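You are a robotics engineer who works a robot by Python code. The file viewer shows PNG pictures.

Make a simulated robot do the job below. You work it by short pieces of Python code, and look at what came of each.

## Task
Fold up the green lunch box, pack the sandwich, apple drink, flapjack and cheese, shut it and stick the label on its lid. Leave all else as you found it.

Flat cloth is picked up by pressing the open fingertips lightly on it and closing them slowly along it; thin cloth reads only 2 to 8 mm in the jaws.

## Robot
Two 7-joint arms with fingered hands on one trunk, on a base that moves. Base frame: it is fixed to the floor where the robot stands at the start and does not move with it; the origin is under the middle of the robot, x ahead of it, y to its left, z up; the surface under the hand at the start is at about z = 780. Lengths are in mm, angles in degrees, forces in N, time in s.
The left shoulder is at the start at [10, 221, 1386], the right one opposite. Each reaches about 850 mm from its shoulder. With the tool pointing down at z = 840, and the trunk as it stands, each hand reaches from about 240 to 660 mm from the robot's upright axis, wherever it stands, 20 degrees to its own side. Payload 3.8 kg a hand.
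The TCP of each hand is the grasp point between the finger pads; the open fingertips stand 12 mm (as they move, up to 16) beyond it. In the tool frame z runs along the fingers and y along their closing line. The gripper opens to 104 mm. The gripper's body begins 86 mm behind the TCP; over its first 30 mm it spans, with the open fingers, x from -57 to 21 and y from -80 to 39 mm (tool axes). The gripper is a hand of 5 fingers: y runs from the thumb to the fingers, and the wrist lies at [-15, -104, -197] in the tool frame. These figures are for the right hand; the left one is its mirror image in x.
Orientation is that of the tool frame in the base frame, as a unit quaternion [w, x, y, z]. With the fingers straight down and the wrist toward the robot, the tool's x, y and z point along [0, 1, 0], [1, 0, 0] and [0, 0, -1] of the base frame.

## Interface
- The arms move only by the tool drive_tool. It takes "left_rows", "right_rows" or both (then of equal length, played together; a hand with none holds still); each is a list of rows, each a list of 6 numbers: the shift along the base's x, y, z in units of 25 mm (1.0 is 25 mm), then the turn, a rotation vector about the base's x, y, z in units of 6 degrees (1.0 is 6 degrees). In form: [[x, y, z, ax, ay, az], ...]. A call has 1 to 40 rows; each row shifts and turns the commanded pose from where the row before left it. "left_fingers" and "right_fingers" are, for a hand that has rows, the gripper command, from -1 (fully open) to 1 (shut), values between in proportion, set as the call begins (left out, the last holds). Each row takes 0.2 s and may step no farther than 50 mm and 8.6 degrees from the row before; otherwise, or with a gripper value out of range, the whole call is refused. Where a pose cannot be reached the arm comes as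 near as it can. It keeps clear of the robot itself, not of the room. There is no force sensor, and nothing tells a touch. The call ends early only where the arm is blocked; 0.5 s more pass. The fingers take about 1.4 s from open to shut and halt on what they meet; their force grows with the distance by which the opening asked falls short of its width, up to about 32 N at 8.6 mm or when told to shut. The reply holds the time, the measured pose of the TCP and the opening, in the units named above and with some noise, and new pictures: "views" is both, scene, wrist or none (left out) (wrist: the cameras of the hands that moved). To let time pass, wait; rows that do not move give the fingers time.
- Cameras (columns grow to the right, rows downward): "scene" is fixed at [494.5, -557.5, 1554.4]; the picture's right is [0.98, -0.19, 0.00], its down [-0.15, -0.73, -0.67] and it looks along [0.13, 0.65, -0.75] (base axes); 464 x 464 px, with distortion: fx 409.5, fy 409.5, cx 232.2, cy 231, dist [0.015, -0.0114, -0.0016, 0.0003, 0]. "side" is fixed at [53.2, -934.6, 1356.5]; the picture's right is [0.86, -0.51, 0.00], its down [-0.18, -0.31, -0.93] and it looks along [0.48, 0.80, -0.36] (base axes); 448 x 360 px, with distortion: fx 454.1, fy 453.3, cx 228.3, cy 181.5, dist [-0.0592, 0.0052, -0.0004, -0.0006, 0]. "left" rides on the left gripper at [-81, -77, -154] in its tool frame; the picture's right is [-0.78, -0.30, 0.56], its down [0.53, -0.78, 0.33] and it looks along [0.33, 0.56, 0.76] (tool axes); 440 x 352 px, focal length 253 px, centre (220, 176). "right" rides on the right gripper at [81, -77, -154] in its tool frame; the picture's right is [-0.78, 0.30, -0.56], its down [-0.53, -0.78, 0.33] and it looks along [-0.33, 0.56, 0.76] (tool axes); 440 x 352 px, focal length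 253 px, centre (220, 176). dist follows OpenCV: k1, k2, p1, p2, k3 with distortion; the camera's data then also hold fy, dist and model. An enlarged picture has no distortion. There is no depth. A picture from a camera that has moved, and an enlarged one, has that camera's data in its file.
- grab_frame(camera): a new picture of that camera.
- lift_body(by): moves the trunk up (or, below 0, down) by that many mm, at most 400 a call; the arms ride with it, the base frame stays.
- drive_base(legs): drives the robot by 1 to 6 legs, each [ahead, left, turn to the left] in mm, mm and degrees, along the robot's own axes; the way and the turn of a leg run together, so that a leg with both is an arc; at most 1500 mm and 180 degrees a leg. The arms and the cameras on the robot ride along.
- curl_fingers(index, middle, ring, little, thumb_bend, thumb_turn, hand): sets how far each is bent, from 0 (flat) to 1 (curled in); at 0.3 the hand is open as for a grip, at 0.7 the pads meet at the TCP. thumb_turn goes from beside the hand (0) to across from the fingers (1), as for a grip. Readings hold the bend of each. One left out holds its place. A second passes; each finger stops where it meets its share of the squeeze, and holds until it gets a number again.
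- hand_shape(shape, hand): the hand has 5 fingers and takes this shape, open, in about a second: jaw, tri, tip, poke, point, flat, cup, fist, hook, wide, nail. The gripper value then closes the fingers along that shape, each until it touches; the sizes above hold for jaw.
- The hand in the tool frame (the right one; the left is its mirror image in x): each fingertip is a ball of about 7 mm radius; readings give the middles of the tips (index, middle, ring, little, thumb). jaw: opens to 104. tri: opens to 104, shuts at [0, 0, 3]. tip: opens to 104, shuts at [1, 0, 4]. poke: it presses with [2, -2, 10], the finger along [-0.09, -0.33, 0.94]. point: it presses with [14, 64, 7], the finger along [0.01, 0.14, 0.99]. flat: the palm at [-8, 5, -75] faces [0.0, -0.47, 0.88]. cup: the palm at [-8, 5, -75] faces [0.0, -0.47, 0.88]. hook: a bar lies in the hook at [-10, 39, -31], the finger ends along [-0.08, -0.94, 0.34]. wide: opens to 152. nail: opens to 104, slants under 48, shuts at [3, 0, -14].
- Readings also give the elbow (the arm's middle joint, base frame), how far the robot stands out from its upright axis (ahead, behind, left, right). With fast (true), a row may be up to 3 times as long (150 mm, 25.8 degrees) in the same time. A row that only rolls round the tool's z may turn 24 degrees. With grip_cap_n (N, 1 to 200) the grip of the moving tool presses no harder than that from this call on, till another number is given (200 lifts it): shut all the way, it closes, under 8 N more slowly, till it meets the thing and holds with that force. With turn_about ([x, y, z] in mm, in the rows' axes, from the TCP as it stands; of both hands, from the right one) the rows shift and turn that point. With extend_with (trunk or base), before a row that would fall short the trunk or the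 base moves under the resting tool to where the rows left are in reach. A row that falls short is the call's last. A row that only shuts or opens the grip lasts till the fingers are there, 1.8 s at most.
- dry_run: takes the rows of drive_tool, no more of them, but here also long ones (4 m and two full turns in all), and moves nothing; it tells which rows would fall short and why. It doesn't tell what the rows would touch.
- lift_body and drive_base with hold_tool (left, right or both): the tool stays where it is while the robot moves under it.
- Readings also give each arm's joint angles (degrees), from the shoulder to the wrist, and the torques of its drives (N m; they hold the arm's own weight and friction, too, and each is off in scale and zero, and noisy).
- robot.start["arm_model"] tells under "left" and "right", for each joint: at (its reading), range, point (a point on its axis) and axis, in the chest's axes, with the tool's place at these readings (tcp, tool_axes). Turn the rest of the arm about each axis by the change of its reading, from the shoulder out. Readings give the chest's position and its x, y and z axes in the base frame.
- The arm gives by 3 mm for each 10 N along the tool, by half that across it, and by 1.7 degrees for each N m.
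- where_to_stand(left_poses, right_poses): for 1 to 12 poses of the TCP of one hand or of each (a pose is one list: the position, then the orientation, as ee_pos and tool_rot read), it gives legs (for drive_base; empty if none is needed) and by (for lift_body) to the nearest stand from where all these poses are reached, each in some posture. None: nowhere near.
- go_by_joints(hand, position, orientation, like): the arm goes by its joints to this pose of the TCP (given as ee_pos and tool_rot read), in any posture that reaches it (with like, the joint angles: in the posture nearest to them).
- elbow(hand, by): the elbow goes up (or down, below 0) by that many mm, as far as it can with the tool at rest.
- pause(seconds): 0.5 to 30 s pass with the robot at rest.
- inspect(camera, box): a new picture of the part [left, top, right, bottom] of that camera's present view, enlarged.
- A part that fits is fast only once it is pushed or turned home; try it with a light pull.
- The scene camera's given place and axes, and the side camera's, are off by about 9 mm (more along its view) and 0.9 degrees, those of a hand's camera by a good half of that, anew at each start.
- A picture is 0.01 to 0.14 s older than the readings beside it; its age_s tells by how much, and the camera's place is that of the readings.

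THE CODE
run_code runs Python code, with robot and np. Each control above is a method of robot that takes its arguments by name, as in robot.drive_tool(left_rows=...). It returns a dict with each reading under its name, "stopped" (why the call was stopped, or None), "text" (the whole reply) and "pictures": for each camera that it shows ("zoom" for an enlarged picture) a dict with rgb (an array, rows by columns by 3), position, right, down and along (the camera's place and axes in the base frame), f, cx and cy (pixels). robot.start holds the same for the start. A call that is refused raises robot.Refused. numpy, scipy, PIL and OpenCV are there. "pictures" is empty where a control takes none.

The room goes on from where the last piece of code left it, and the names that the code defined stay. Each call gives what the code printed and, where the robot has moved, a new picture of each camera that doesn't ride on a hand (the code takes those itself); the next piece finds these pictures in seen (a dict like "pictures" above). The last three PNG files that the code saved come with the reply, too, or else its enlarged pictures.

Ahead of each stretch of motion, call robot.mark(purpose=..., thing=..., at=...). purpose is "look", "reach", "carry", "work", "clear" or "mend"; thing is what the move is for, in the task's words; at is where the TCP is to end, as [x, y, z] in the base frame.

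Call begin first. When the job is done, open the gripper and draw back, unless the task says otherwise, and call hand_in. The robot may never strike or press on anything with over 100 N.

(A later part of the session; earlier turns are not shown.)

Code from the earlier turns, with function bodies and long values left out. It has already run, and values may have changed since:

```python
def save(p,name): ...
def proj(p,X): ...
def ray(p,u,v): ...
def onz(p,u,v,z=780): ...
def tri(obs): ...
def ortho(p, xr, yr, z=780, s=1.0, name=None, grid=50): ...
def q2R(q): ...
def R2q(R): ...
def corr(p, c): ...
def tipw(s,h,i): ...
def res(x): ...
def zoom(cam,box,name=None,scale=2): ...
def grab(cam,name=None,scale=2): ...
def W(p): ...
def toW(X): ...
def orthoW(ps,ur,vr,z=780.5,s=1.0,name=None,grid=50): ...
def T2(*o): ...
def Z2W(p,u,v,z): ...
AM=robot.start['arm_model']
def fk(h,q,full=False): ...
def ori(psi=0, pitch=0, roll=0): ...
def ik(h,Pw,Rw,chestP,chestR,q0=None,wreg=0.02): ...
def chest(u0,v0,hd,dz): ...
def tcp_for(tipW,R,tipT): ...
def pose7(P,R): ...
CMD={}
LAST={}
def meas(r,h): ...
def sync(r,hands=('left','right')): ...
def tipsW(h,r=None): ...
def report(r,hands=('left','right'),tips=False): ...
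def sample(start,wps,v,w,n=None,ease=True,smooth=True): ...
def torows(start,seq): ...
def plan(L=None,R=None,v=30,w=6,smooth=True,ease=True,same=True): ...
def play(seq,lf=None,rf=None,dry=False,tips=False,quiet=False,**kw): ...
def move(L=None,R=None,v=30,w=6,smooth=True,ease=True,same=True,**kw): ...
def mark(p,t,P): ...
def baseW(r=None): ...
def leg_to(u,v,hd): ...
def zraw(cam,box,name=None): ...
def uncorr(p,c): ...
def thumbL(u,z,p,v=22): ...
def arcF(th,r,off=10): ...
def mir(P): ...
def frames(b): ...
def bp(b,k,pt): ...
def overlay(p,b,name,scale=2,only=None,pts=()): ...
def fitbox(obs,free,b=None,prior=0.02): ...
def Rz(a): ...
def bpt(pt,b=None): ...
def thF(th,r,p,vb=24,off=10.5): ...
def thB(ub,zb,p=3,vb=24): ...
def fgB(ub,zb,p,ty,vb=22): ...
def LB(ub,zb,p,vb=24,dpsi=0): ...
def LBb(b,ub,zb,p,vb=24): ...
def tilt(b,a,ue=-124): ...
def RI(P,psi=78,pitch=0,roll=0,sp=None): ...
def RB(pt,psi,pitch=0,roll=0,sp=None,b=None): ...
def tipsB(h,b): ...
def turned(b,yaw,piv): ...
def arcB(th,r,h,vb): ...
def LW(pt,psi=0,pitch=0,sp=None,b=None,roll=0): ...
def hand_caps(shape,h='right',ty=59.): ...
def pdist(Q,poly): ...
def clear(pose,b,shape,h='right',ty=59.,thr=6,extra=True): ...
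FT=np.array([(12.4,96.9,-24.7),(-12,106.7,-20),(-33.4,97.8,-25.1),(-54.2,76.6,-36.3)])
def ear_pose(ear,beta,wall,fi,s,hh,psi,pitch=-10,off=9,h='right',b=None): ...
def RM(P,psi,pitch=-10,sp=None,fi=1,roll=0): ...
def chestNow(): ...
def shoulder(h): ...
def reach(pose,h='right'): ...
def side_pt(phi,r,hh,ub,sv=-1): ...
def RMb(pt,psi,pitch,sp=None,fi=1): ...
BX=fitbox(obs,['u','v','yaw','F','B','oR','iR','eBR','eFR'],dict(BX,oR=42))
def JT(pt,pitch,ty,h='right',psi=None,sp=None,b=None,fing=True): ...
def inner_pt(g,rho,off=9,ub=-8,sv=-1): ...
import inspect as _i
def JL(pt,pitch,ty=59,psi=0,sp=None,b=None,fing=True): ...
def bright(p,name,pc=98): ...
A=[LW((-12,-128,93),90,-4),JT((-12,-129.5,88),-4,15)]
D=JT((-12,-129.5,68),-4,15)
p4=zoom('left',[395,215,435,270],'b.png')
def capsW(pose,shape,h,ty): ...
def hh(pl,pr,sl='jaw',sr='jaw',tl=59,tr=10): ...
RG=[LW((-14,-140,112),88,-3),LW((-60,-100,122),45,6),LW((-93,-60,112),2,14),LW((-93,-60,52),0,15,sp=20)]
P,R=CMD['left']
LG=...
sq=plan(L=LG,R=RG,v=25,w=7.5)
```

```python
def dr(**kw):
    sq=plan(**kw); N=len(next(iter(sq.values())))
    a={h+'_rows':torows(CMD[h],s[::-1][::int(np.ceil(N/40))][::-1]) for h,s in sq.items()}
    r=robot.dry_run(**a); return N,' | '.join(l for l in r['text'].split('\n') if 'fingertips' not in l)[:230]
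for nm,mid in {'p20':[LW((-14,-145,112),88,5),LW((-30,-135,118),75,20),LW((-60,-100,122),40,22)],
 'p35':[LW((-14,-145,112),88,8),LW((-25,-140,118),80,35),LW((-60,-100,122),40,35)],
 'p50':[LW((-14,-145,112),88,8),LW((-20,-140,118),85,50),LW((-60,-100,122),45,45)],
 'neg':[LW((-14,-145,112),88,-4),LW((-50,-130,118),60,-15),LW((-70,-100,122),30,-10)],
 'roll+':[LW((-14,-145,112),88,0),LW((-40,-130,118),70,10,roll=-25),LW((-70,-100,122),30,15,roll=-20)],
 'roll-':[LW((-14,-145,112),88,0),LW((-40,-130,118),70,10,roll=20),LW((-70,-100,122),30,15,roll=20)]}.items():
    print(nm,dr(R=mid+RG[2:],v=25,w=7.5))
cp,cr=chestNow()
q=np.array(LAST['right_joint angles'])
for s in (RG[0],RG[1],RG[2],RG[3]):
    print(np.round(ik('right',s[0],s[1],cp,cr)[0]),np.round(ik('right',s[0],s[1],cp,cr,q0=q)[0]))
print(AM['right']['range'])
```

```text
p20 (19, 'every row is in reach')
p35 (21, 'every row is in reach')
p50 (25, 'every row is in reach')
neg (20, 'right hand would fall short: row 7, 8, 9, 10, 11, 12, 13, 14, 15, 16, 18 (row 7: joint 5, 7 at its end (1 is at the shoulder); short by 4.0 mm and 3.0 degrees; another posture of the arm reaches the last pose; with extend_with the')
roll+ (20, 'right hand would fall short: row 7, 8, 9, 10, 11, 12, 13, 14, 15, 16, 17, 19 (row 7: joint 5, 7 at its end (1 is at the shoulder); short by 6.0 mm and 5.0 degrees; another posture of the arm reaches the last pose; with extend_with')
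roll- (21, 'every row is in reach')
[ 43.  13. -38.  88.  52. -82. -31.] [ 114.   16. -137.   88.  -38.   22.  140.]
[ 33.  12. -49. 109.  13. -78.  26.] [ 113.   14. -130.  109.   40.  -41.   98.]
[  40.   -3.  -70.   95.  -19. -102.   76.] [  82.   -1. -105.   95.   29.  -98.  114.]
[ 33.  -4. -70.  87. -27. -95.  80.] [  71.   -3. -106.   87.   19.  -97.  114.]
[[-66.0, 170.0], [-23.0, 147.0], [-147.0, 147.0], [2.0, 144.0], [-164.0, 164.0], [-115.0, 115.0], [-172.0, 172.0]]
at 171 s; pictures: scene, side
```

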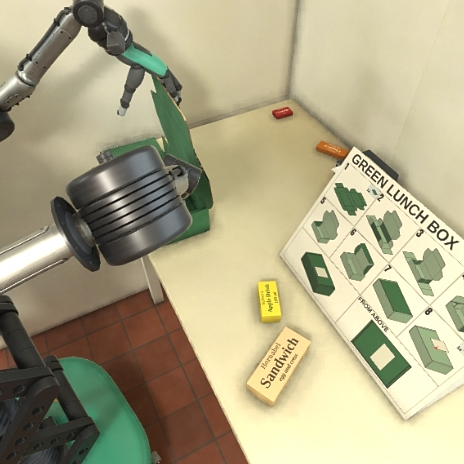

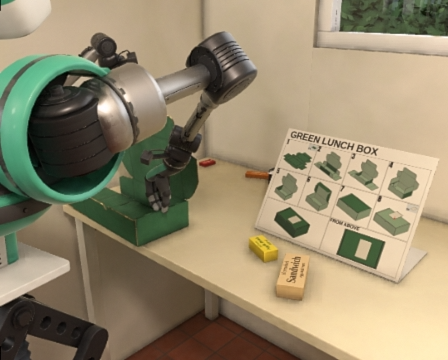

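```python
RG=[LW((-14,-146,110),88,6),LW((-26,-138,118),78,27),LW((-60,-100,122),40,27),LW((-93,-60,106),0,16)]
sq=plan(L=LG,R=RG,v=25,w=7.5)
print([ (i,c) for i,s in enumerate(sq['right']) if (c:=clear(s,BX,'jaw','right',15))], min(hh(l,s,tr=15) for l,s in zip(sq['left'],sq['right'])))
r=play(sq,dry=True)
if 'short' not in r['text']:
    mark('reach','front wall of the lunch box',RG[-1][0])
    play(sq,tips=True)
    p1=zoom('scene',[70,60,290,290],'a.png')
    p2=zoom('side',[70,130,250,274],'b.png')
    p3=grab('left','c.png')
```

```text
[(0, 'i/oR:0.2 i/sR:-1.4 i/iR:0.5 m/oR:0.2 m/sR:-1.4 m/iR:0.6 r/oR:4.2 r/sR:2.7 r/iR:4.6')] (103, 't', 'cam')
17 rows; every row is in reach
left: P [-121.   125.2 1078.7] dev [-1.   0.2 -1.3] rot [ 0.  -0.3  0. ] w 101.7 elbow [-462.  194. 1054.] q [ 37.  46.  -5. 116.  53. -99.  14.]
   tips [[-62.7, 119.1, 1075.8], [-62.2, 135.9, 1075.0], [-61.4, 152.0, 1078.3], [-64.6, 168.4, 1097.5], [-180.9, 125.2, 1076.1]] bend [0.31, 0.3, 0.3, 0.3, 0.3, 0.97]
right: P [-134.2  -58.8  889.5] dev [0.4 0.4 1. ] rot [ 0.1  0.7 -0.1] w 17.8 elbow [-198. -372. 1130.] q [  80.   -2. -104.   93.   27. -101.  115.]
   tips [[-118.5, -53.7, 889.9], [-119.5, -70.6, 889.5], [-121.8, -86.1, 893.5], [-122.9, -103.4, 905.7], [-148.9, -58.3, 882.1]] bend [0.64, 0.63, 0.64, 0.64, 0.63, 1.0]
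at 175 s; pictures: scene, side, a.png, b.png, c.png
```

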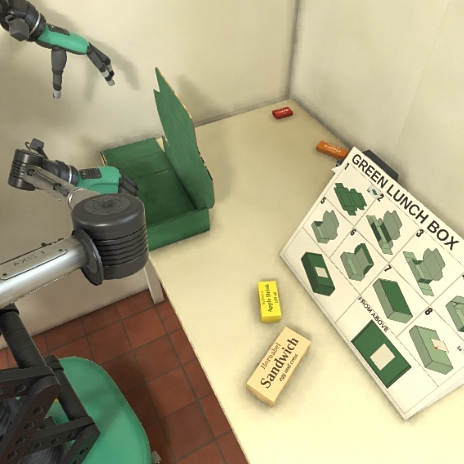

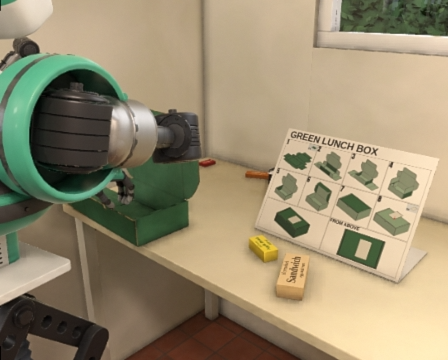

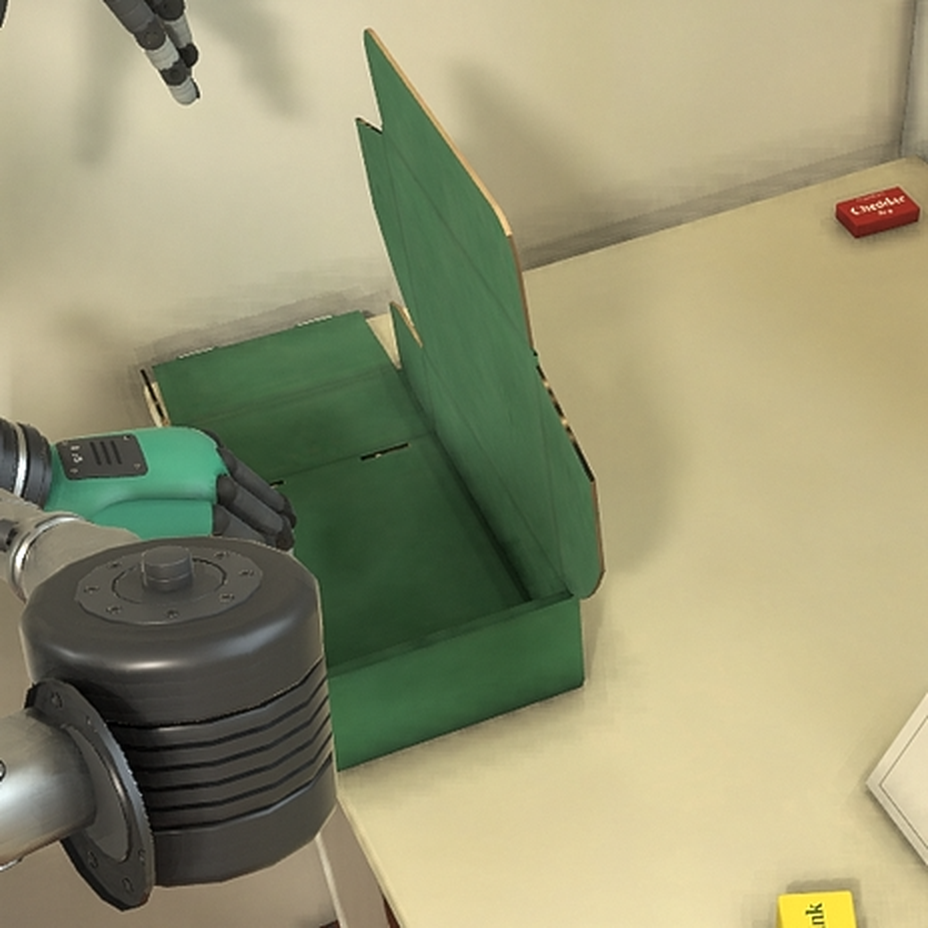

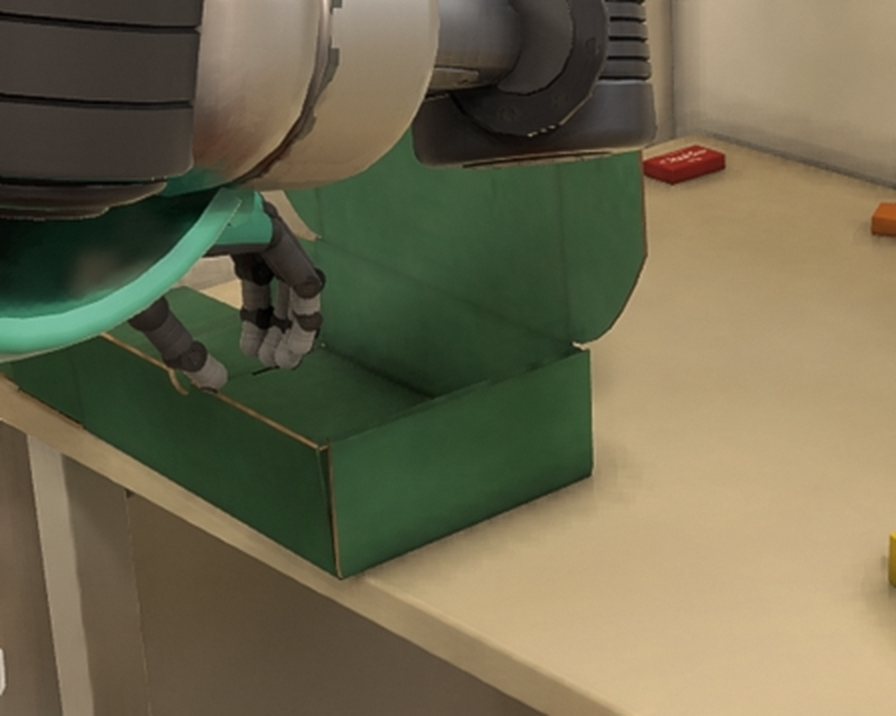

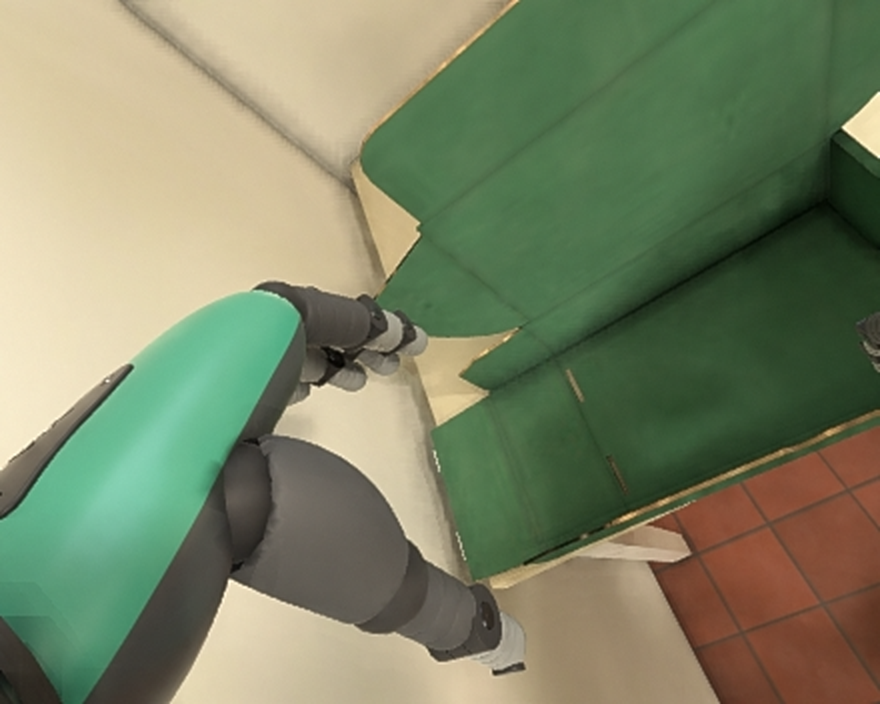

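```python
b=dict(BX)
obs=[(p1,'oR',(87,-134,-3),584,685),(p1,'oR',(87,-211,-3),579,596),(p1,'floor',(28,127,0),361,458),(p1,'floor',(63,127,0),408,446),(p1,'dL',(304,191,0),356,120),(p1,'dR',(304,-191,-1.5),594,482),(p1,'iL',(81,294,0),360,312),(p1,'iL',(-81,294,0),152,366),
(p2,'oR',(-87,-211,-3),331,446),(p2,'oR',(87,-134,-3),593,476),(p2,'oR',(-87,-134,-3),341,579),(p2,'F',(-165,-131,-1.5),318,448),(p2,'oR',(87,-211,-3),590,351),
(p3,'floor',(-63,127,0),626,494),(p3,'floor',(-28,127,0),610,456),(p3,'floor',(28,127,0),582,401),(p3,'floor',(63,127,0),568,370),(p3,'iL',(81,294,0),432,431),(p3,'lid',(335,122,0),420,229)]
b=fitbox(obs,['u','v','yaw','F','B','lid'],b); BX.update(b)
overlay(p3,BX,'a.png')
p4=zoom('left',[400,50,440,150],'b.png'); bright(p4,'b.png',85)
p5=grab('right','c.png'); overlay(p5,BX,'c.png')
```

```text
{'u': -39.0, 'v': -5.5, 'yaw': -3.0, 'F': 86.3, 'B': 88.2, 'lid': 5.9} res [ 0.2  1.4 -0.5  2.2 -0.2  0.7  0.1 -0.7 -0.2 -0.5  0.5 -0.3  0.   1.5 -0.1  3.1  0.3  0.7 -0.1  0.2  0.5  0.7 -0.1 -0.2 -0.7  1.4 -0.2 -1.2 -2.2 -1.  -0.6
 -0.1 -1.3  0.5 -0.6  0.  -1.2  1.1]
at 175 s; pictures: a.png, b.png, c.png
```

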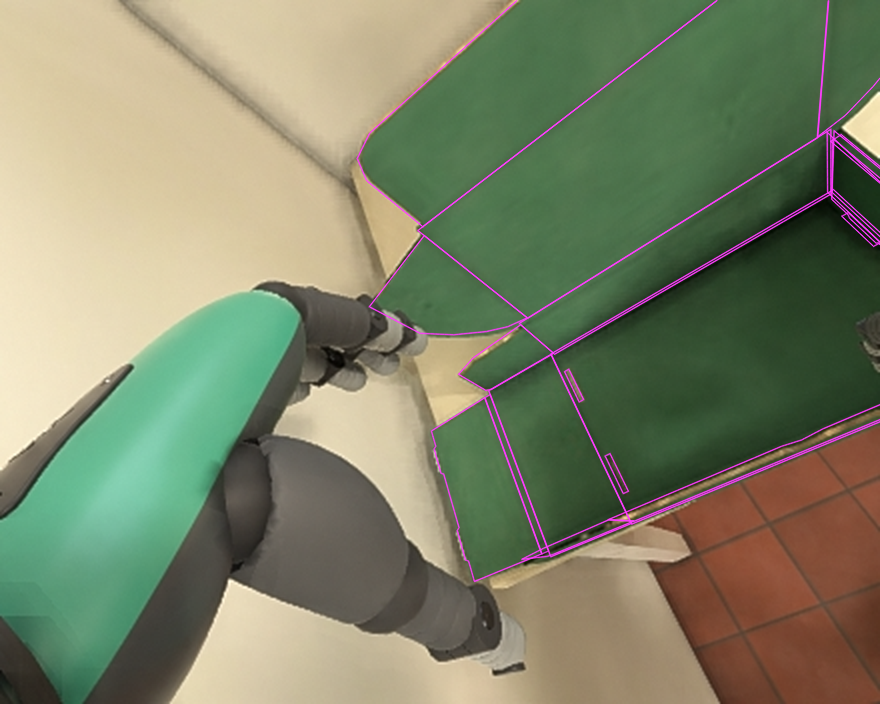

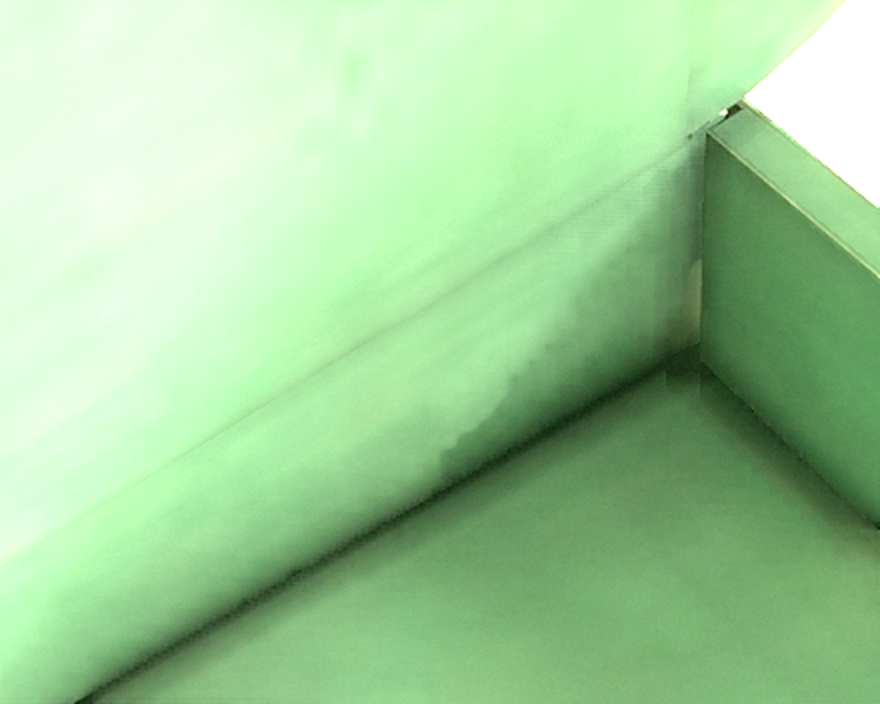

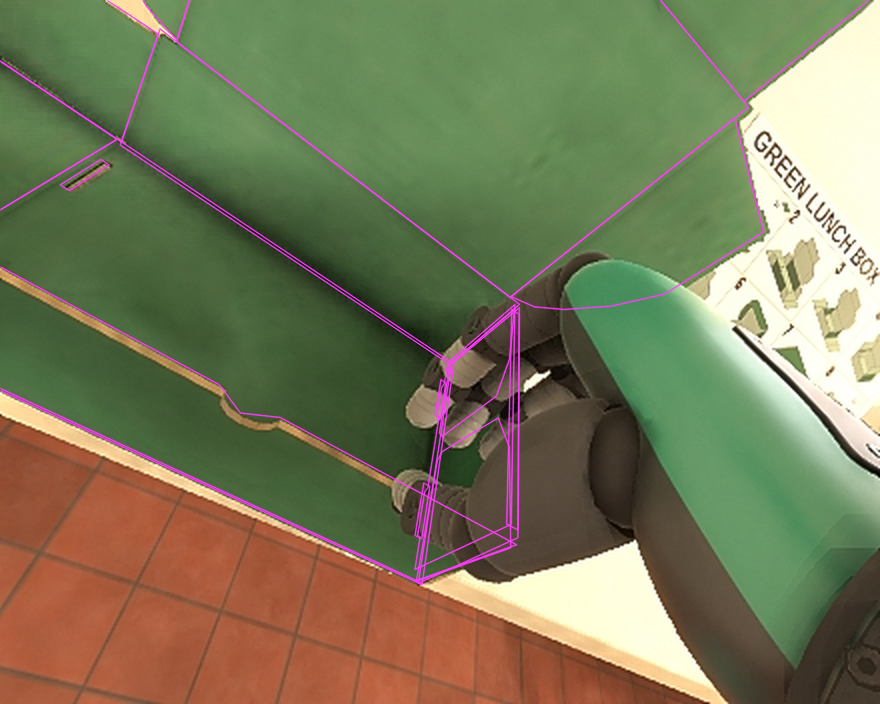

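```python
G=LW((-91,-60,52),0,15)
def boxat(t,tgt,b0): return dict(b0,**{k:b0[k]+t*(v-b0[k]) for k,v in tgt.items()})
TG=dict(u=30,v=-135,yaw=40)
DR=[LW((-91,-60,53),0,15,b=boxat(t,TG,BX)) for t in (0.2,0.4,0.6,0.8,1)]
print(dr(R=[G]+DR,v=20,w=4)); print(clear(G,BX,'jaw','right',19))
mark('reach','front wall of the lunch box',G[0])
move(R=[G],v=18,rf=0.55,quiet=True)
r=play({'right':[CMD['right']]},rf=1,tips=True); print(LAST['right_fingertips'])
mark('carry','lunch box',DR[2][0])
move(R=DR[:3],v=20,w=4,tips=True)
p1=grab('scene','a.png'); overlay(p1,boxat(0.6,TG,BX),'a.png')
p5=grab('right','c.png'); overlay(p5,boxat(0.6,TG,BX),'c.png')
```

```text
(16, 'every row is in reach')

right: P [-132.3  -61.3  833.5] dev [ 0.7 -0.7 -1. ] rot [-0.   0.3 -0.1] w 0.0 elbow [-214. -382. 1081.] q [  69.   -2. -104.   88.   17.  -98.  113.]
   tips [[-125.1, -58.7, 831.4], [-128.3, -72.5, 830.0], [-131.4, -89.2, 834.6], [-132.8, -104.6, 846.5], [-138.2, -60.3, 829.5]] bend [0.7, 0.71, 0.71, 0.71, 0.7, 1.0]
[[3.0, 6.3, 3.8], [-11.0, 3.6, 4.6], [-27.8, 2.7, -0.4], [-43.3, 5.2, -12.1], [0.7, -6.7, 2.4]]
right: P [ -56.9 -173.9  835.6] dev [ 1.4 -0.1  0.1] rot [-0.1  0.3  0. ] w 0.0 elbow [-189. -546. 1136.] q [  80.   32. -111.  109.   10.  -63.   98.]
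   tips [[-51.7, -165.5, 833.4], [-48.6, -179.9, 832.3], [-45.3, -198.2, 836.8], [-42.5, -213.6, 849.2], [-62.1, -173.6, 832.7]] bend [0.69, 0.71, 0.72, 0.72, 0.7, 1.0]
at 180 s; pictures: scene, side, a.png, c.png
```

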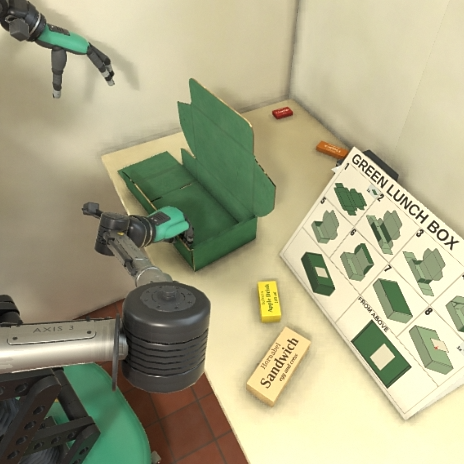

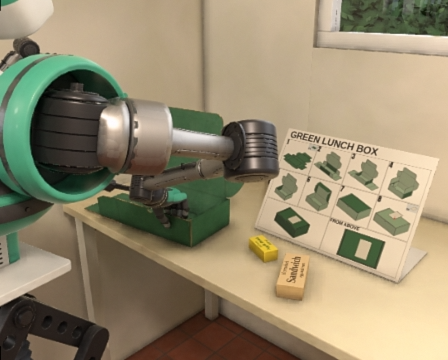

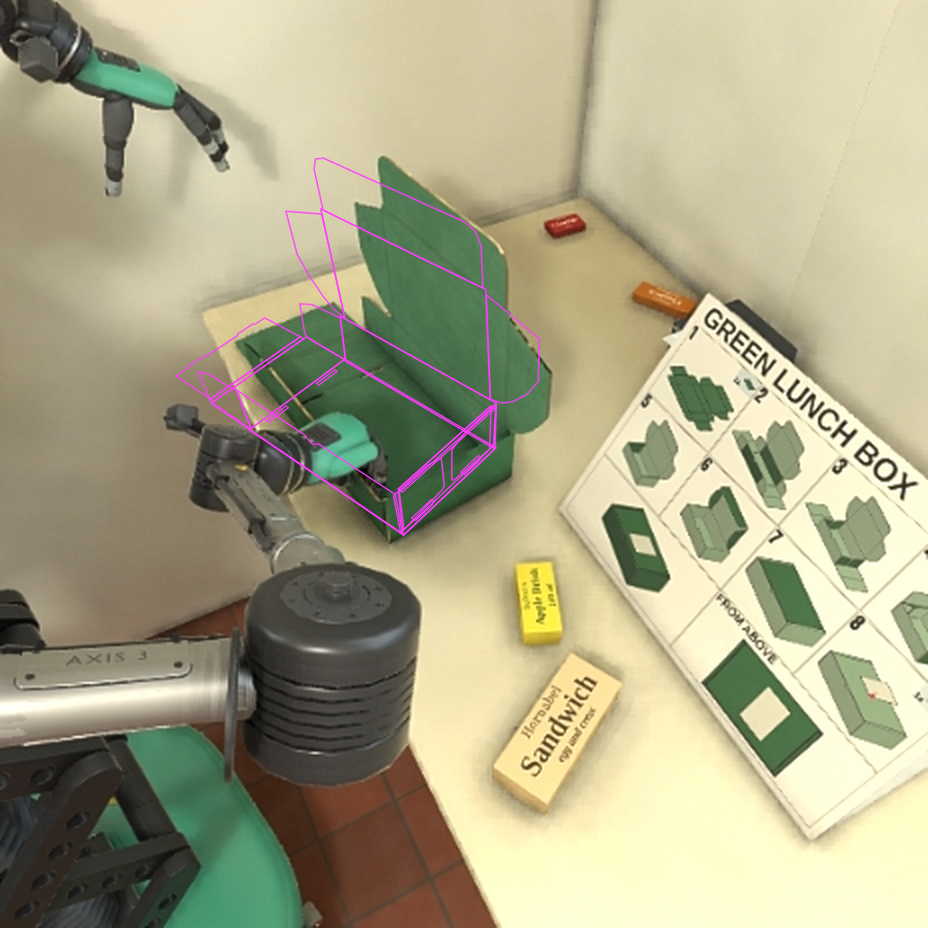

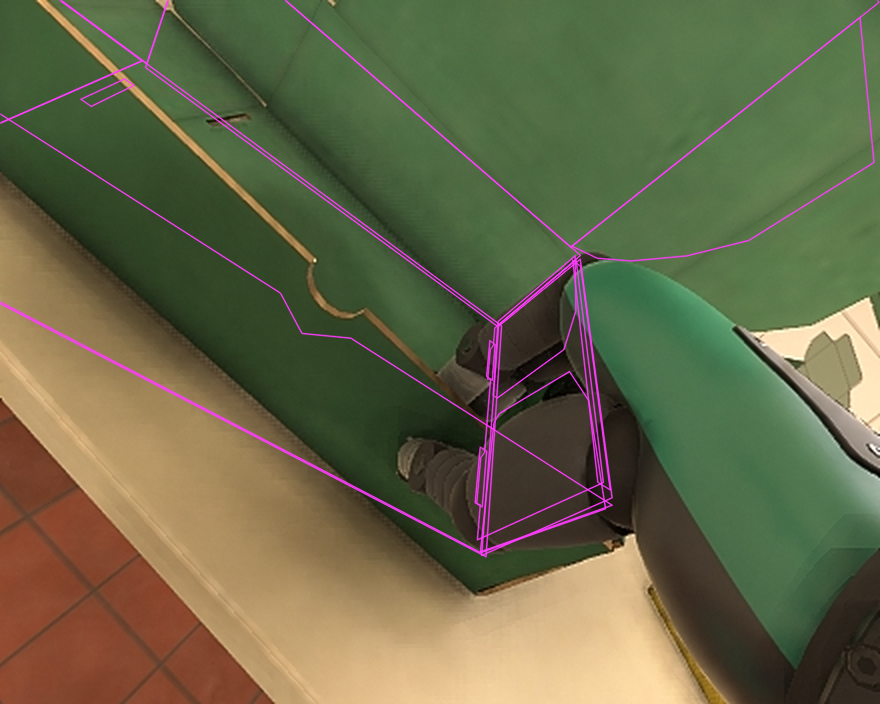

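```python
p1=zoom('scene',[100,70,290,280],'a.png')
p2=zoom('side',[90,130,250,258],'b.png')
```

```text
at 180 s; pictures: a.png, b.png
```

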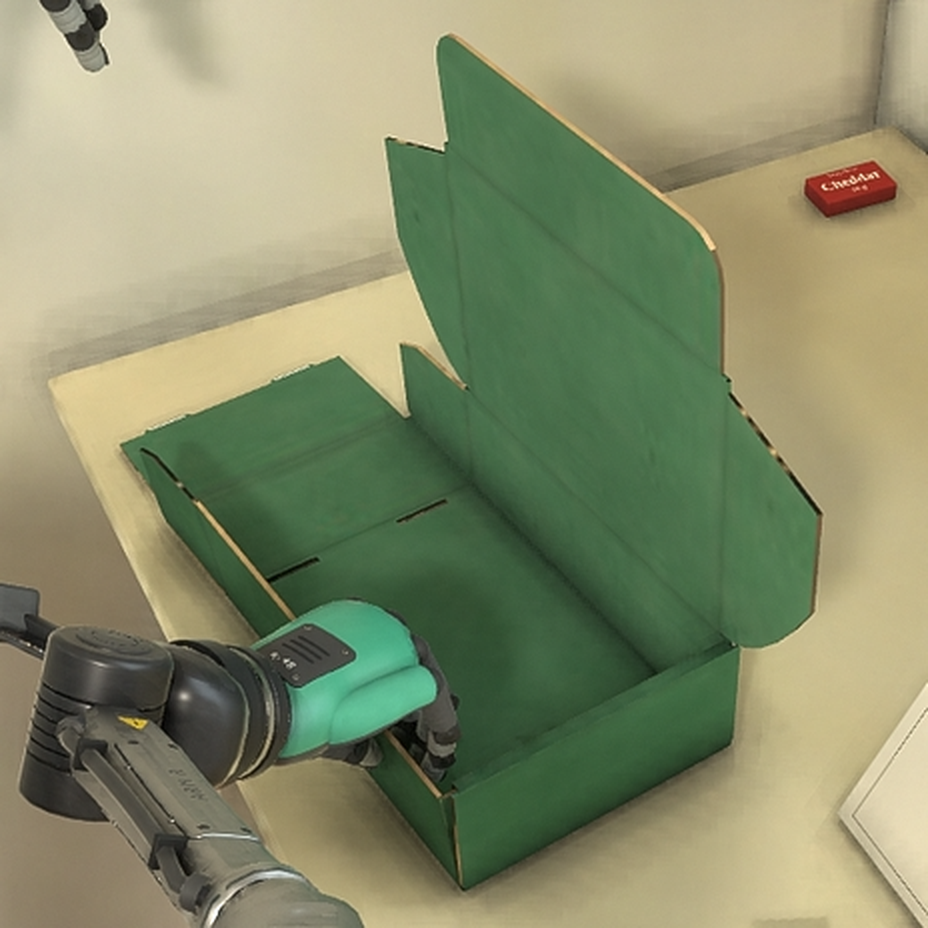

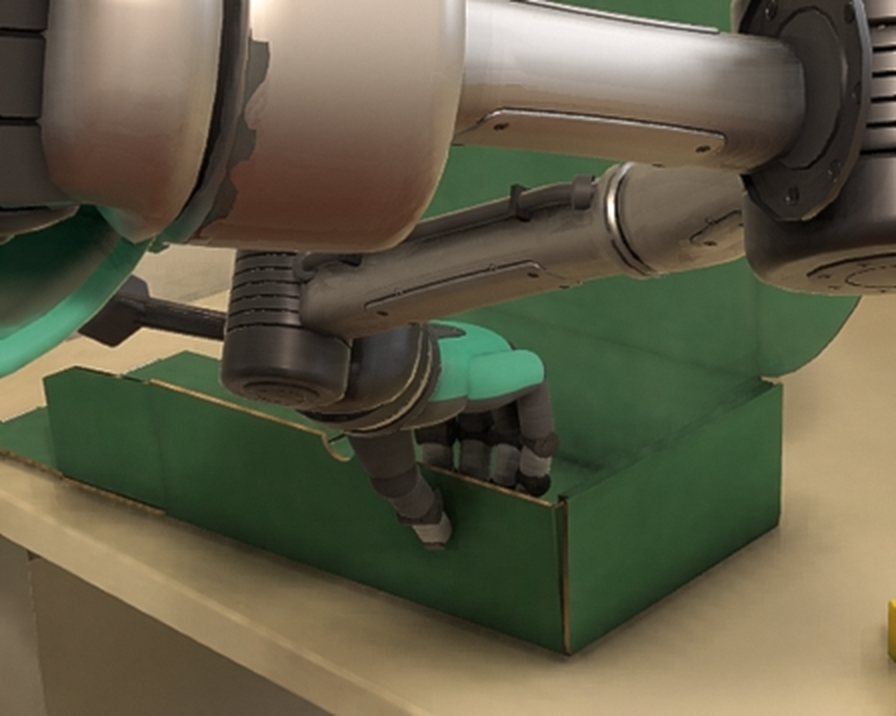

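```python
b=dict(BX,u=20,v=-100,yaw=10)
obs=[(p1,'oR',(87,-134,-3),732,744),(p1,'oR',(-87,-134,-3),465,890),(p1,'oR',(87,-211,-3),737,649),(p1,'floor',(28,127,0),397,521),(p1,'floor',(63,127,0),447,501),(p1,'dL',(304,191,0),385,139),(p1,'dR',(304,-191,-1.5),821,515),(p1,'iL',(81,294,0),338,357),(p1,'iL',(-81,294,0),120,444),(p1,'F',(-165,-131,-1.5),441,796),
(p2,'oR',(-87,-211,-3),568,501),(p2,'oR',(87,-134,-3),780,525),(p2,'oR',(-87,-134,-3),571,654),(p2,'F',(-165,-131,-1.5),552,505),(p2,'oR',(87,-211,-3),782,386),(p2,'eFL',(-147,212,-3),44,377)]
b=fitbox(obs,['u','v','z','yaw','pitch','roll','F','B','lid'],b); BX.update(b)
Rb,tb=frames(BX)['floor']; P,R=CMD['right']; relP=Rb.T@(P-tb); relR=Rb.T@R
print(relP,np.degrees(np.arctan2(relR[1,1],relR[0,1])))
def holdR(b,dz=0):
    Rb,tb=frames(b)['floor']; return (tb+Rb@relP+[0,0,dz],Rb@relR)
TG=dict(u=30,v=-135,yaw=40)
DR=[holdR(boxat(t,TG,BX)) for t in (0.25,0.5,0.75,1)]
for t in (0.25,0.5,0.75,1):
    bb=boxat(t,TG,BX); print(t,np.round(bp(bb,'floor',(-88,-136))),np.round(bp(bb,'floor',(88,-136))),np.round(bp(bb,'dR',(240,-191))),np.round(bp(bb,'iL',(-82,294))))
print(dr(R=DR,v=20,w=4),[reach(s) for s in DR])
```

```text
{'u': 23.9, 'v': -99.7, 'z': 785.0, 'yaw': 7.4, 'pitch': 1.3, 'roll': 0.0, 'F': 86.0, 'B': 84.0, 'lid': 12.5} res [-0.1  0.3 -0.   0.4  1.3 -0.4  0.2 -0.3 -0.8 -1.3 -0.  -0.   0.   0.   1.1  0.6 -0.3  1.1 -0.1 -0.1 -0.1  0.7 -0.1 -0.1 -0.3  0.1  0.2 -0.5 -0.2  0.4 -0.8
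 -0.8]
[-92.1 -62.9  48.4] 15.496860686216696
0.25 [ -23. -263.  787.] [ 147. -216.  783.] [ 163. -269.  933.] [-132.  153.  784.]
0.5 [   1. -277.  787.] [ 162. -207.  783.] [ 185. -256.  933.] [-166.  119.  784.]
0.75 [  26. -288.  787.] [ 175. -195.  783.] [ 205. -241.  933.] [-196.   80.  784.]
1 [  50. -296.  787.] [ 185. -183.  783.] [ 221. -224.  933.] [-222.   37.  784.]
(10, 'every row is in reach') [353, 362, 382, 411]
at 180 s; pictures: scene, side
```

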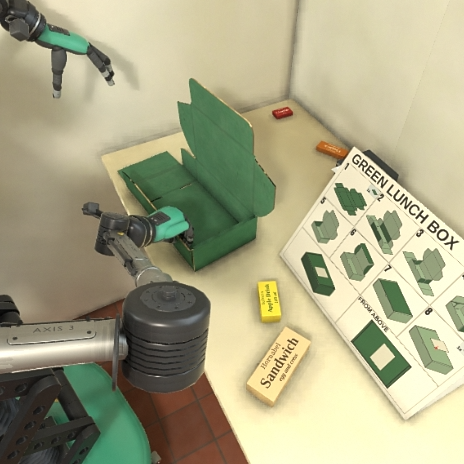

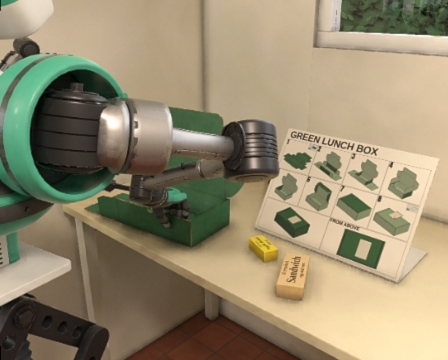

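```python
DR=[holdR(boxat(t,TG,BX),dz) for t,dz in ((0.25,-1),(0.5,-2),(0.75,-2),(1,-2))]
mark('carry','lunch box',DR[-1][0])
move(R=DR,v=20,w=4,tips=True)
p1=zoom('scene',[100,80,310,300],'a.png')
p2=zoom('side',[90,130,270,274],'b.png')
p3=grab('left','c.png')
```

```text
right: P [   1.  -242.5  832.9] dev [ 0.3 -0.9 -0.6] rot [-0.3  0.2 -0.2] w 0.0 elbow [-208. -605. 1194.] q [  93.   44. -125.   97.   14.   -9.   77.]
   tips [[0.8, -231.3, 830.8], [14.1, -246.6, 830.9], [22.7, -258.5, 831.9], [34.4, -268.5, 846.5], [-2.4, -245.3, 829.5]] bend [0.69, 0.71, 0.72, 0.72, 0.7, 1.0]
at 182 s; pictures: scene, side, a.png, b.png, c.png
```

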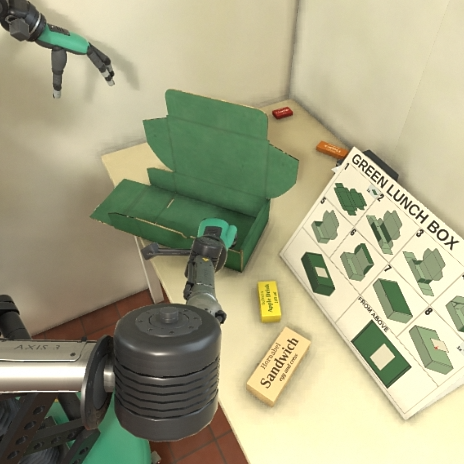

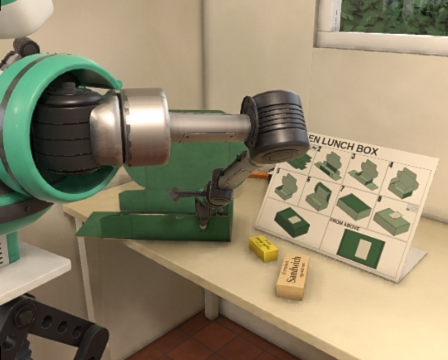

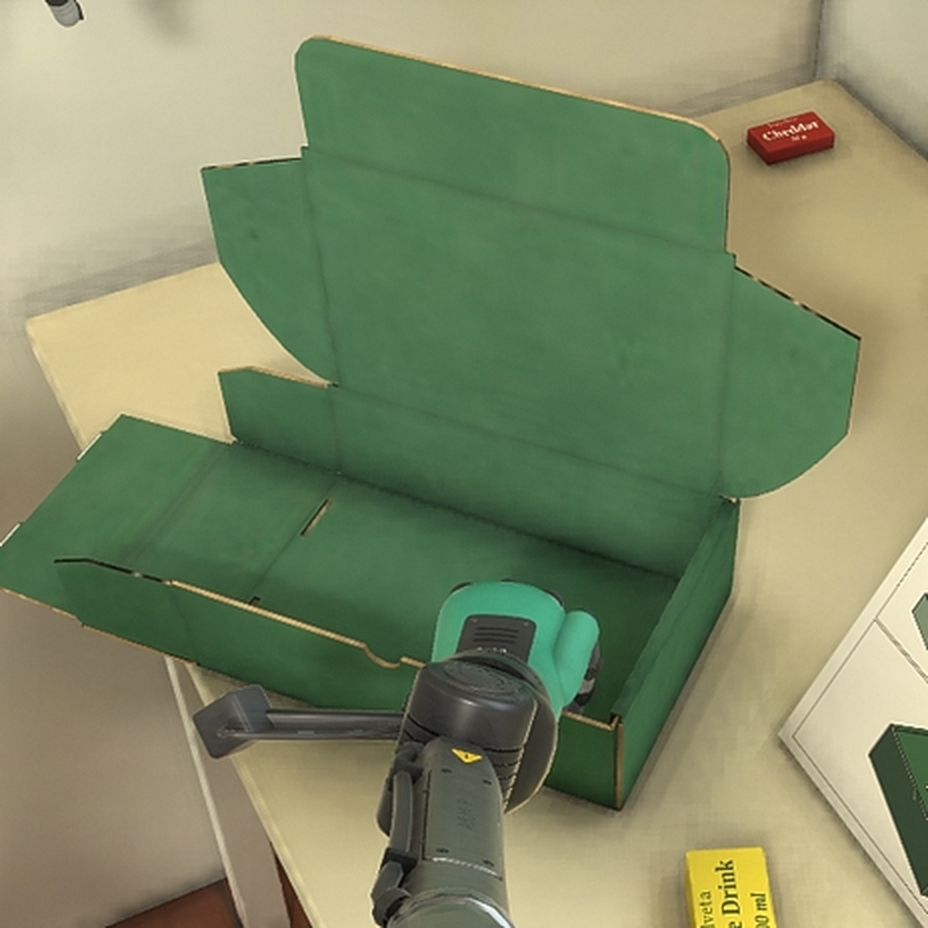

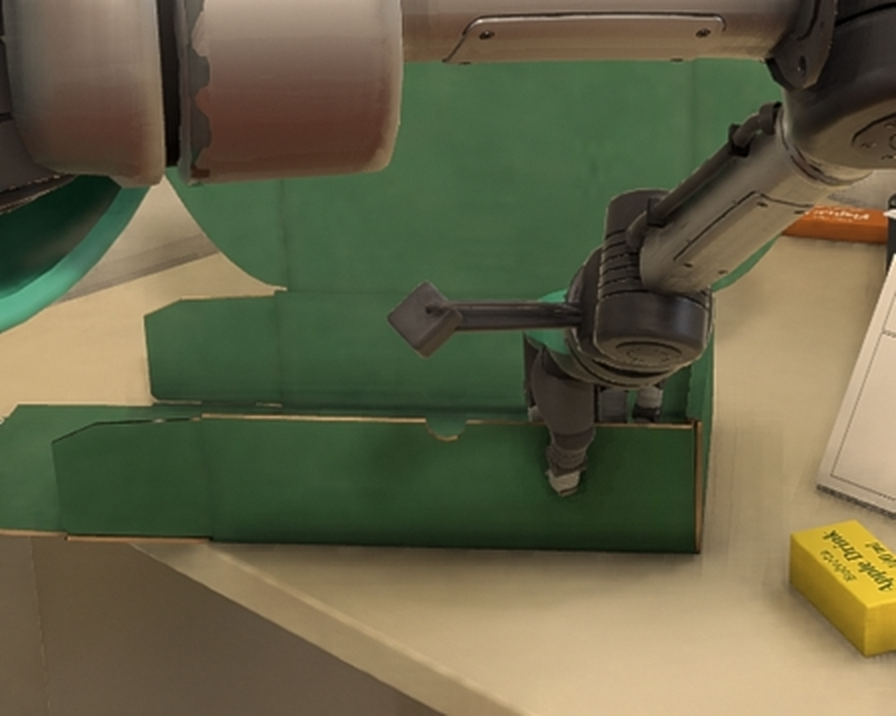

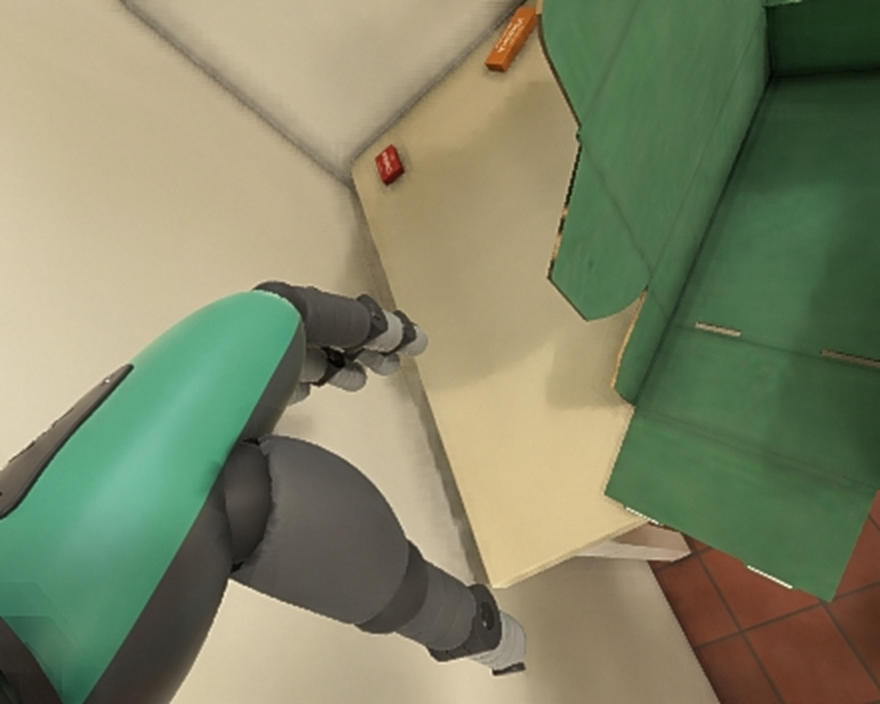

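```python
b=dict(BX,**TG)
obs=[(p1,'oR',(87,-134,-3),734,592),(p1,'oR',(-87,-134,-3),621,810),(p1,'oR',(87,-211,-3),738,504),(p1,'floor',(28,127,0),304,535),(p1,'floor',(63,127,0),329,501),(p1,'dL',(304,191,0),201,170),(p1,'dR',(304,-191,0),860,341),(p1,'iL',(81,294,0),121,415),(p1,'F',(-165,-131,-1.5),612,724),(p1,'eBL',(147,212,0),219,374),(p1,'eFL',(-147,212,-1.5),55,560),(p1,'lid',(335,122,0),303,148),(p1,'lid',(335,-122,0),735,256),
(p2,'oR',(-87,-211,-3),703,423),(p2,'oR',(-87,-134,-3),701,553),(p2,'F',(-165,131,-1.5),202,416),(p2,'eFL',(-147,212,-3),52,443),(p2,'eBL',(147,212,0),145,317),(p2,'iL',(81,294,0),17,406),
(p3,'iL',(81,294,0),606,494),(p3,'iL',(-81,294,0),833,600),(p3,'floor',(28,127,0),740,333),(p3,'floor',(63,127,0),696,325),(p3,'dL',(304,191,0),550,277)]
b=fitbox(obs,['u','v','z','yaw','pitch','roll','F','B','lid','iL'],b); BX.update(b)
overlay(p1,BX,'a.png')
RH=(CMD['right'][0]+[0,0,-8.5],CMD['right'][1])
BF=dict(BX,z=783,pitch=0,roll=0)
def LE(ear,beta,s,hh_,psi,pitch,ty,tip,off=9,b=None):
    b=dict(b or BF); b[ear]=beta; su=1 if ear[1]=='B' else -1
    X=bp(b,ear,(su*(87.5+hh_),131+s,-1.5-off)); R=ori(psi+b['yaw'],pitch)
    return (tcp_for(X,R,tip),R),b
TY=30; IDX=np.array([-6,TY,4.]); 
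EBL=[(-14,66,48,-40,0),(0,66,48,-38,0),(30,64,48,-34,0),(60,62,48,-28,0),(90,60,48,-22,0),(120,60,48,-15,0),(145,60,48,-8,0),(160,60,48,-4,0)]
for e in EBL:
    s,bb=LE('eBL',e[0],e[1],e[2],e[3],e[4],TY,IDX); bb['eBL']=max(0,e[0])
    print(e[0],np.round(s[0]),reach(s,'left'),clear(s,bb,'jaw','left',TY),hh(s,RH,tl=TY,tr=7))
```

```text
{'u': 33.2, 'v': -137.8, 'z': 783.5, 'yaw': 38.8, 'pitch': 0.4, 'roll': 0.0, 'F': 87.4, 'B': 88.8, 'lid': 3.5, 'iL': -0.4} res [-0.9  1.8  1.5  1.4  1.4 -0.6 -1.4  1.3 -0.1 -0.1 -0.3 -0.2  0.6 -1.2 -0.3  0.6  1.5  1.2 -0.7 -0.5  0.4  0.3 -0.9  0.7 -0.7  0.2  0.2 -0.3  1.2  0.  -0.9
 -1.  -0.  -0.3 -0.8  0.   0.   0.3 -1.9 -0.5 -1.   1.2 -0.1  0.  -0.3 -1.2 -0.7  0.3]
-14 [-29.  90. 833.] 436  (242, 'cam', 'i')
0 [-44.  82. 833.] 418 i/dL:3.3 i/eBL:-0.0 palm/dL:2.5 (238, 'cam', 'i')
30 [-67.  55. 834.] 387 i/eBL:-0.0 (216, 'cam', 'cam')
60 [-73.  19. 835.] 372 i/eBL:-1.6 (174, 'cam', 'cam')
90 [-63. -14. 835.] 381 i/eBL:-5.8 (136, 'cam', 'cam')
120 [-40. -40. 835.] 409 i/eBL:-9.0 m/eBL:2.6 (105, 'cam', 'palm')
145 [-14. -51. 834.] 443 i/eBL:-9.0 m/eBL:-3.6 r/eBL:4.5 (77, 'cam', 'palm')
160 [  3. -52. 834.] 464 i/lid:3.3 i/eBL:-9.0 m/lid:2.0 m/B:5.5 m/eBL:-7.2 r/lid:0.5 r/dL:3.8 r/B:4.6 r/eBL:-2.3 l/lid:2.5 l/dL:-0.9 (71, 'cam', 'palm')
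at 182 s; pictures: a.png
```

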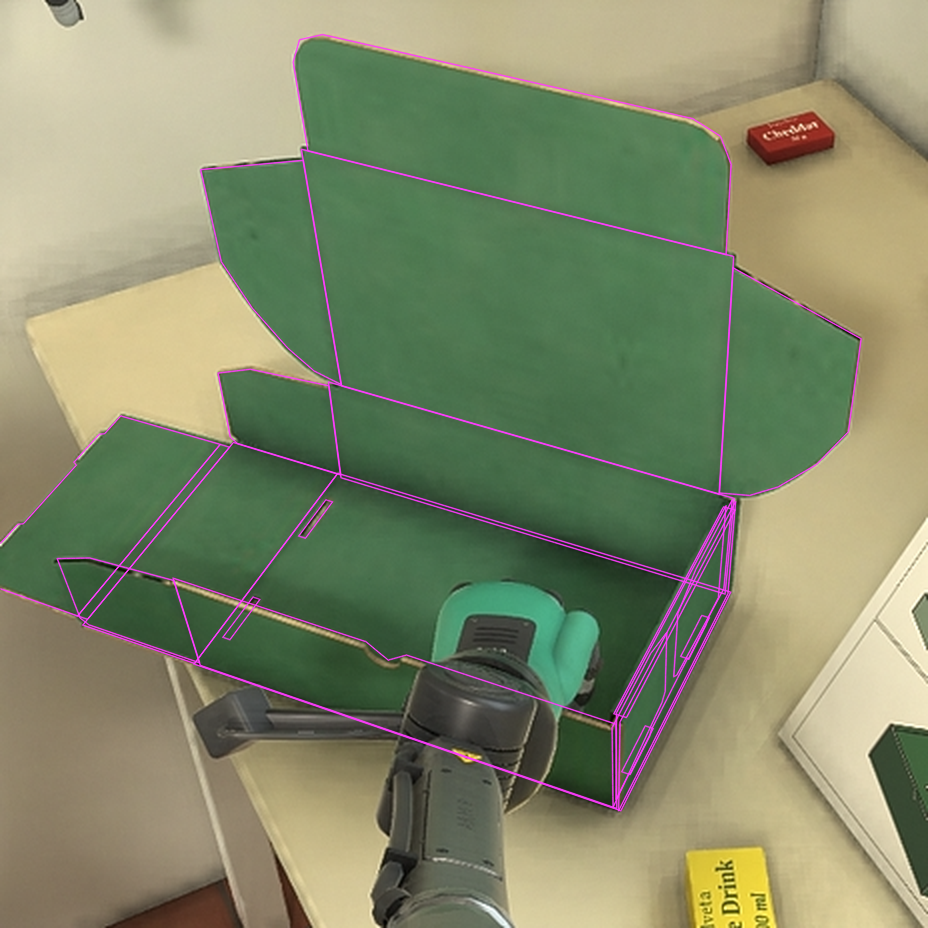

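```python
def LE(ear,beta,s,hh_,psi,pitch,roll,tip,off=9,b=None):
    b=dict(b or BF); b[ear]=beta; su=1 if ear[1]=='B' else -1
    X=bp(b,ear,(su*(87.5+hh_),131+s,-1.5-off)); R=ori(psi+b['yaw'],pitch,roll)
    return (tcp_for(X,R,tip),R),b
TY=33; IDX=np.array([-6,TY,4.]); THB=np.array([0,-TY,2.5])
EBL=[(-16,68,48,-48,5,-10),(0,67,48,-46,5,-10),(30,64,48,-40,8,-10),(60,62,48,-32,12,-10),(90,60,48,-24,16,-10),(120,60,48,-14,20,-8),(145,60,48,-4,24,-4),(160,60,48,2,26,0)]
SB=[]
for e in EBL:
    s,bb=LE('eBL',*e,IDX); bb['eBL']=max(0,e[0]); SB.append(s)
    print(e[0],np.round(s[0]),reach(s,'left'),clear(s,bb,'jaw','left',TY),hh(s,RH,tl=TY,tr=7))
print()
BF2=dict(BF,eBL=90)
EFL=[(-16,62,50,-62,0,0),(0,62,50,-62,0,0),(30,60,50,-62,0,0),(60,58,50,-60,0,0),(90,54,50,-56,-2,0),(120,56,50,-48,-6,0),(145,58,50,-38,-10,0),(160,58,50,-30,-12,0)]
for tip,nm in ((THB,'thumb'),(IDX,'index')):
  for e in EFL:
    s,bb=LE('eFL',*e,tip,b=BF2); bb['eFL']=max(0,e[0])
    print(nm,e[0],np.round(s[0]),reach(s,'left'),clear(s,bb,'jaw','left',TY),hh(s,RH,tl=TY,tr=7))
```

```text
-16 [-30.  97. 829.] 462  (289, 'i', 'i')
0 [-47.  88. 829.] 439 i/eBL:0.0 (281, 'i', 'i')
30 [-69.  58. 828.] 389 i/eBL:0.0 (254, 'cam', 'cam')
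60 [-76.  21. 827.] 353 i/eBL:0.1 (203, 'cam', 'cam')
90 [-65. -14. 825.] 348 i/eBL:0.1 (149, 'cam', 'cam')
120 [-41. -42. 822.] 377 i/eBL:-0.8 (93, 'cam', 'cam')
145 [-14. -54. 820.] 430 i/eBL:-1.0 (54, 'cam', 'cam')
160 [  3. -56. 819.] 471 i/eBL:-0.8 m/eBL:5.1 (18, 'cam', 'palm')

thumb -16 [-144.  -77.  833.] 322 i/F:-7.5 i/eFL:-3.5 m/eFL:5.9 (141, 'i', 'i')
thumb 0 [-134.  -62.  834.] 332 t/eFL:-1.0 (146, 'i', 'i')
thumb 30 [-107.  -47.  835.] 359 t/eFL:-1.0 (144, 'i', 'i')
thumb 60 [-76. -47. 836.] 385 r/eBL:-2.6 l/eBL:-5.5 t/eFL:-1.0 (134, 'i', 'i')
thumb 90 [-51. -61. 835.] 407 t/eFL:-1.0 (117, 'i', 'i')
thumb 120 [-32. -80. 833.] 433 t/eFL:-1.0 (103, 'i', 'i')
thumb 145 [-28. -99. 830.] 452 t/eFL:-1.7 (85, 'cam', 'cam')
thumb 160 [ -32. -109.  828.] 458 t/eFL:-2.6 (70, 'cam', 'palm')
index -16 [-203.  -45.  834.] 275 m/eFL:-5.6 r/eFL:-4.5 (201, 'i', 'cam')
index 0 [-193.  -31.  835.] 286 i/eFL:-7.4 m/eFL:-3.0 (208, 'i', 'i')
index 30 [-165.  -16.  836.] 313 i/eFL:-8.8 m/eFL:-7.5 r/eFL:3.5 (201, 'i', 'i')
index 60 [-135.  -17.  838.] 336 i/eFL:-7.6 m/eFL:-6.2 r/eFL:4.5 (184, 'i', 'i')
index 90 [-112.  -36.  839.] 352 i/eFL:-7.5 m/eFL:1.4 (158, 'i', 'i')
index 120 [-96. -63. 841.] 370 i/eFL:-3.2 (124, 'cam', 'cam')
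index 145 [-93. -94. 843.] 386 i/eFL:0.0 t/F:-3.4 t/eFL:-2.8 (83, 'cam', 'cam')
index 160 [ -97. -113.  844.] 394 i/eFL:0.1 (62, 'cam', 'cam')
at 182 s; pictures: none, as the robot has not moved
```

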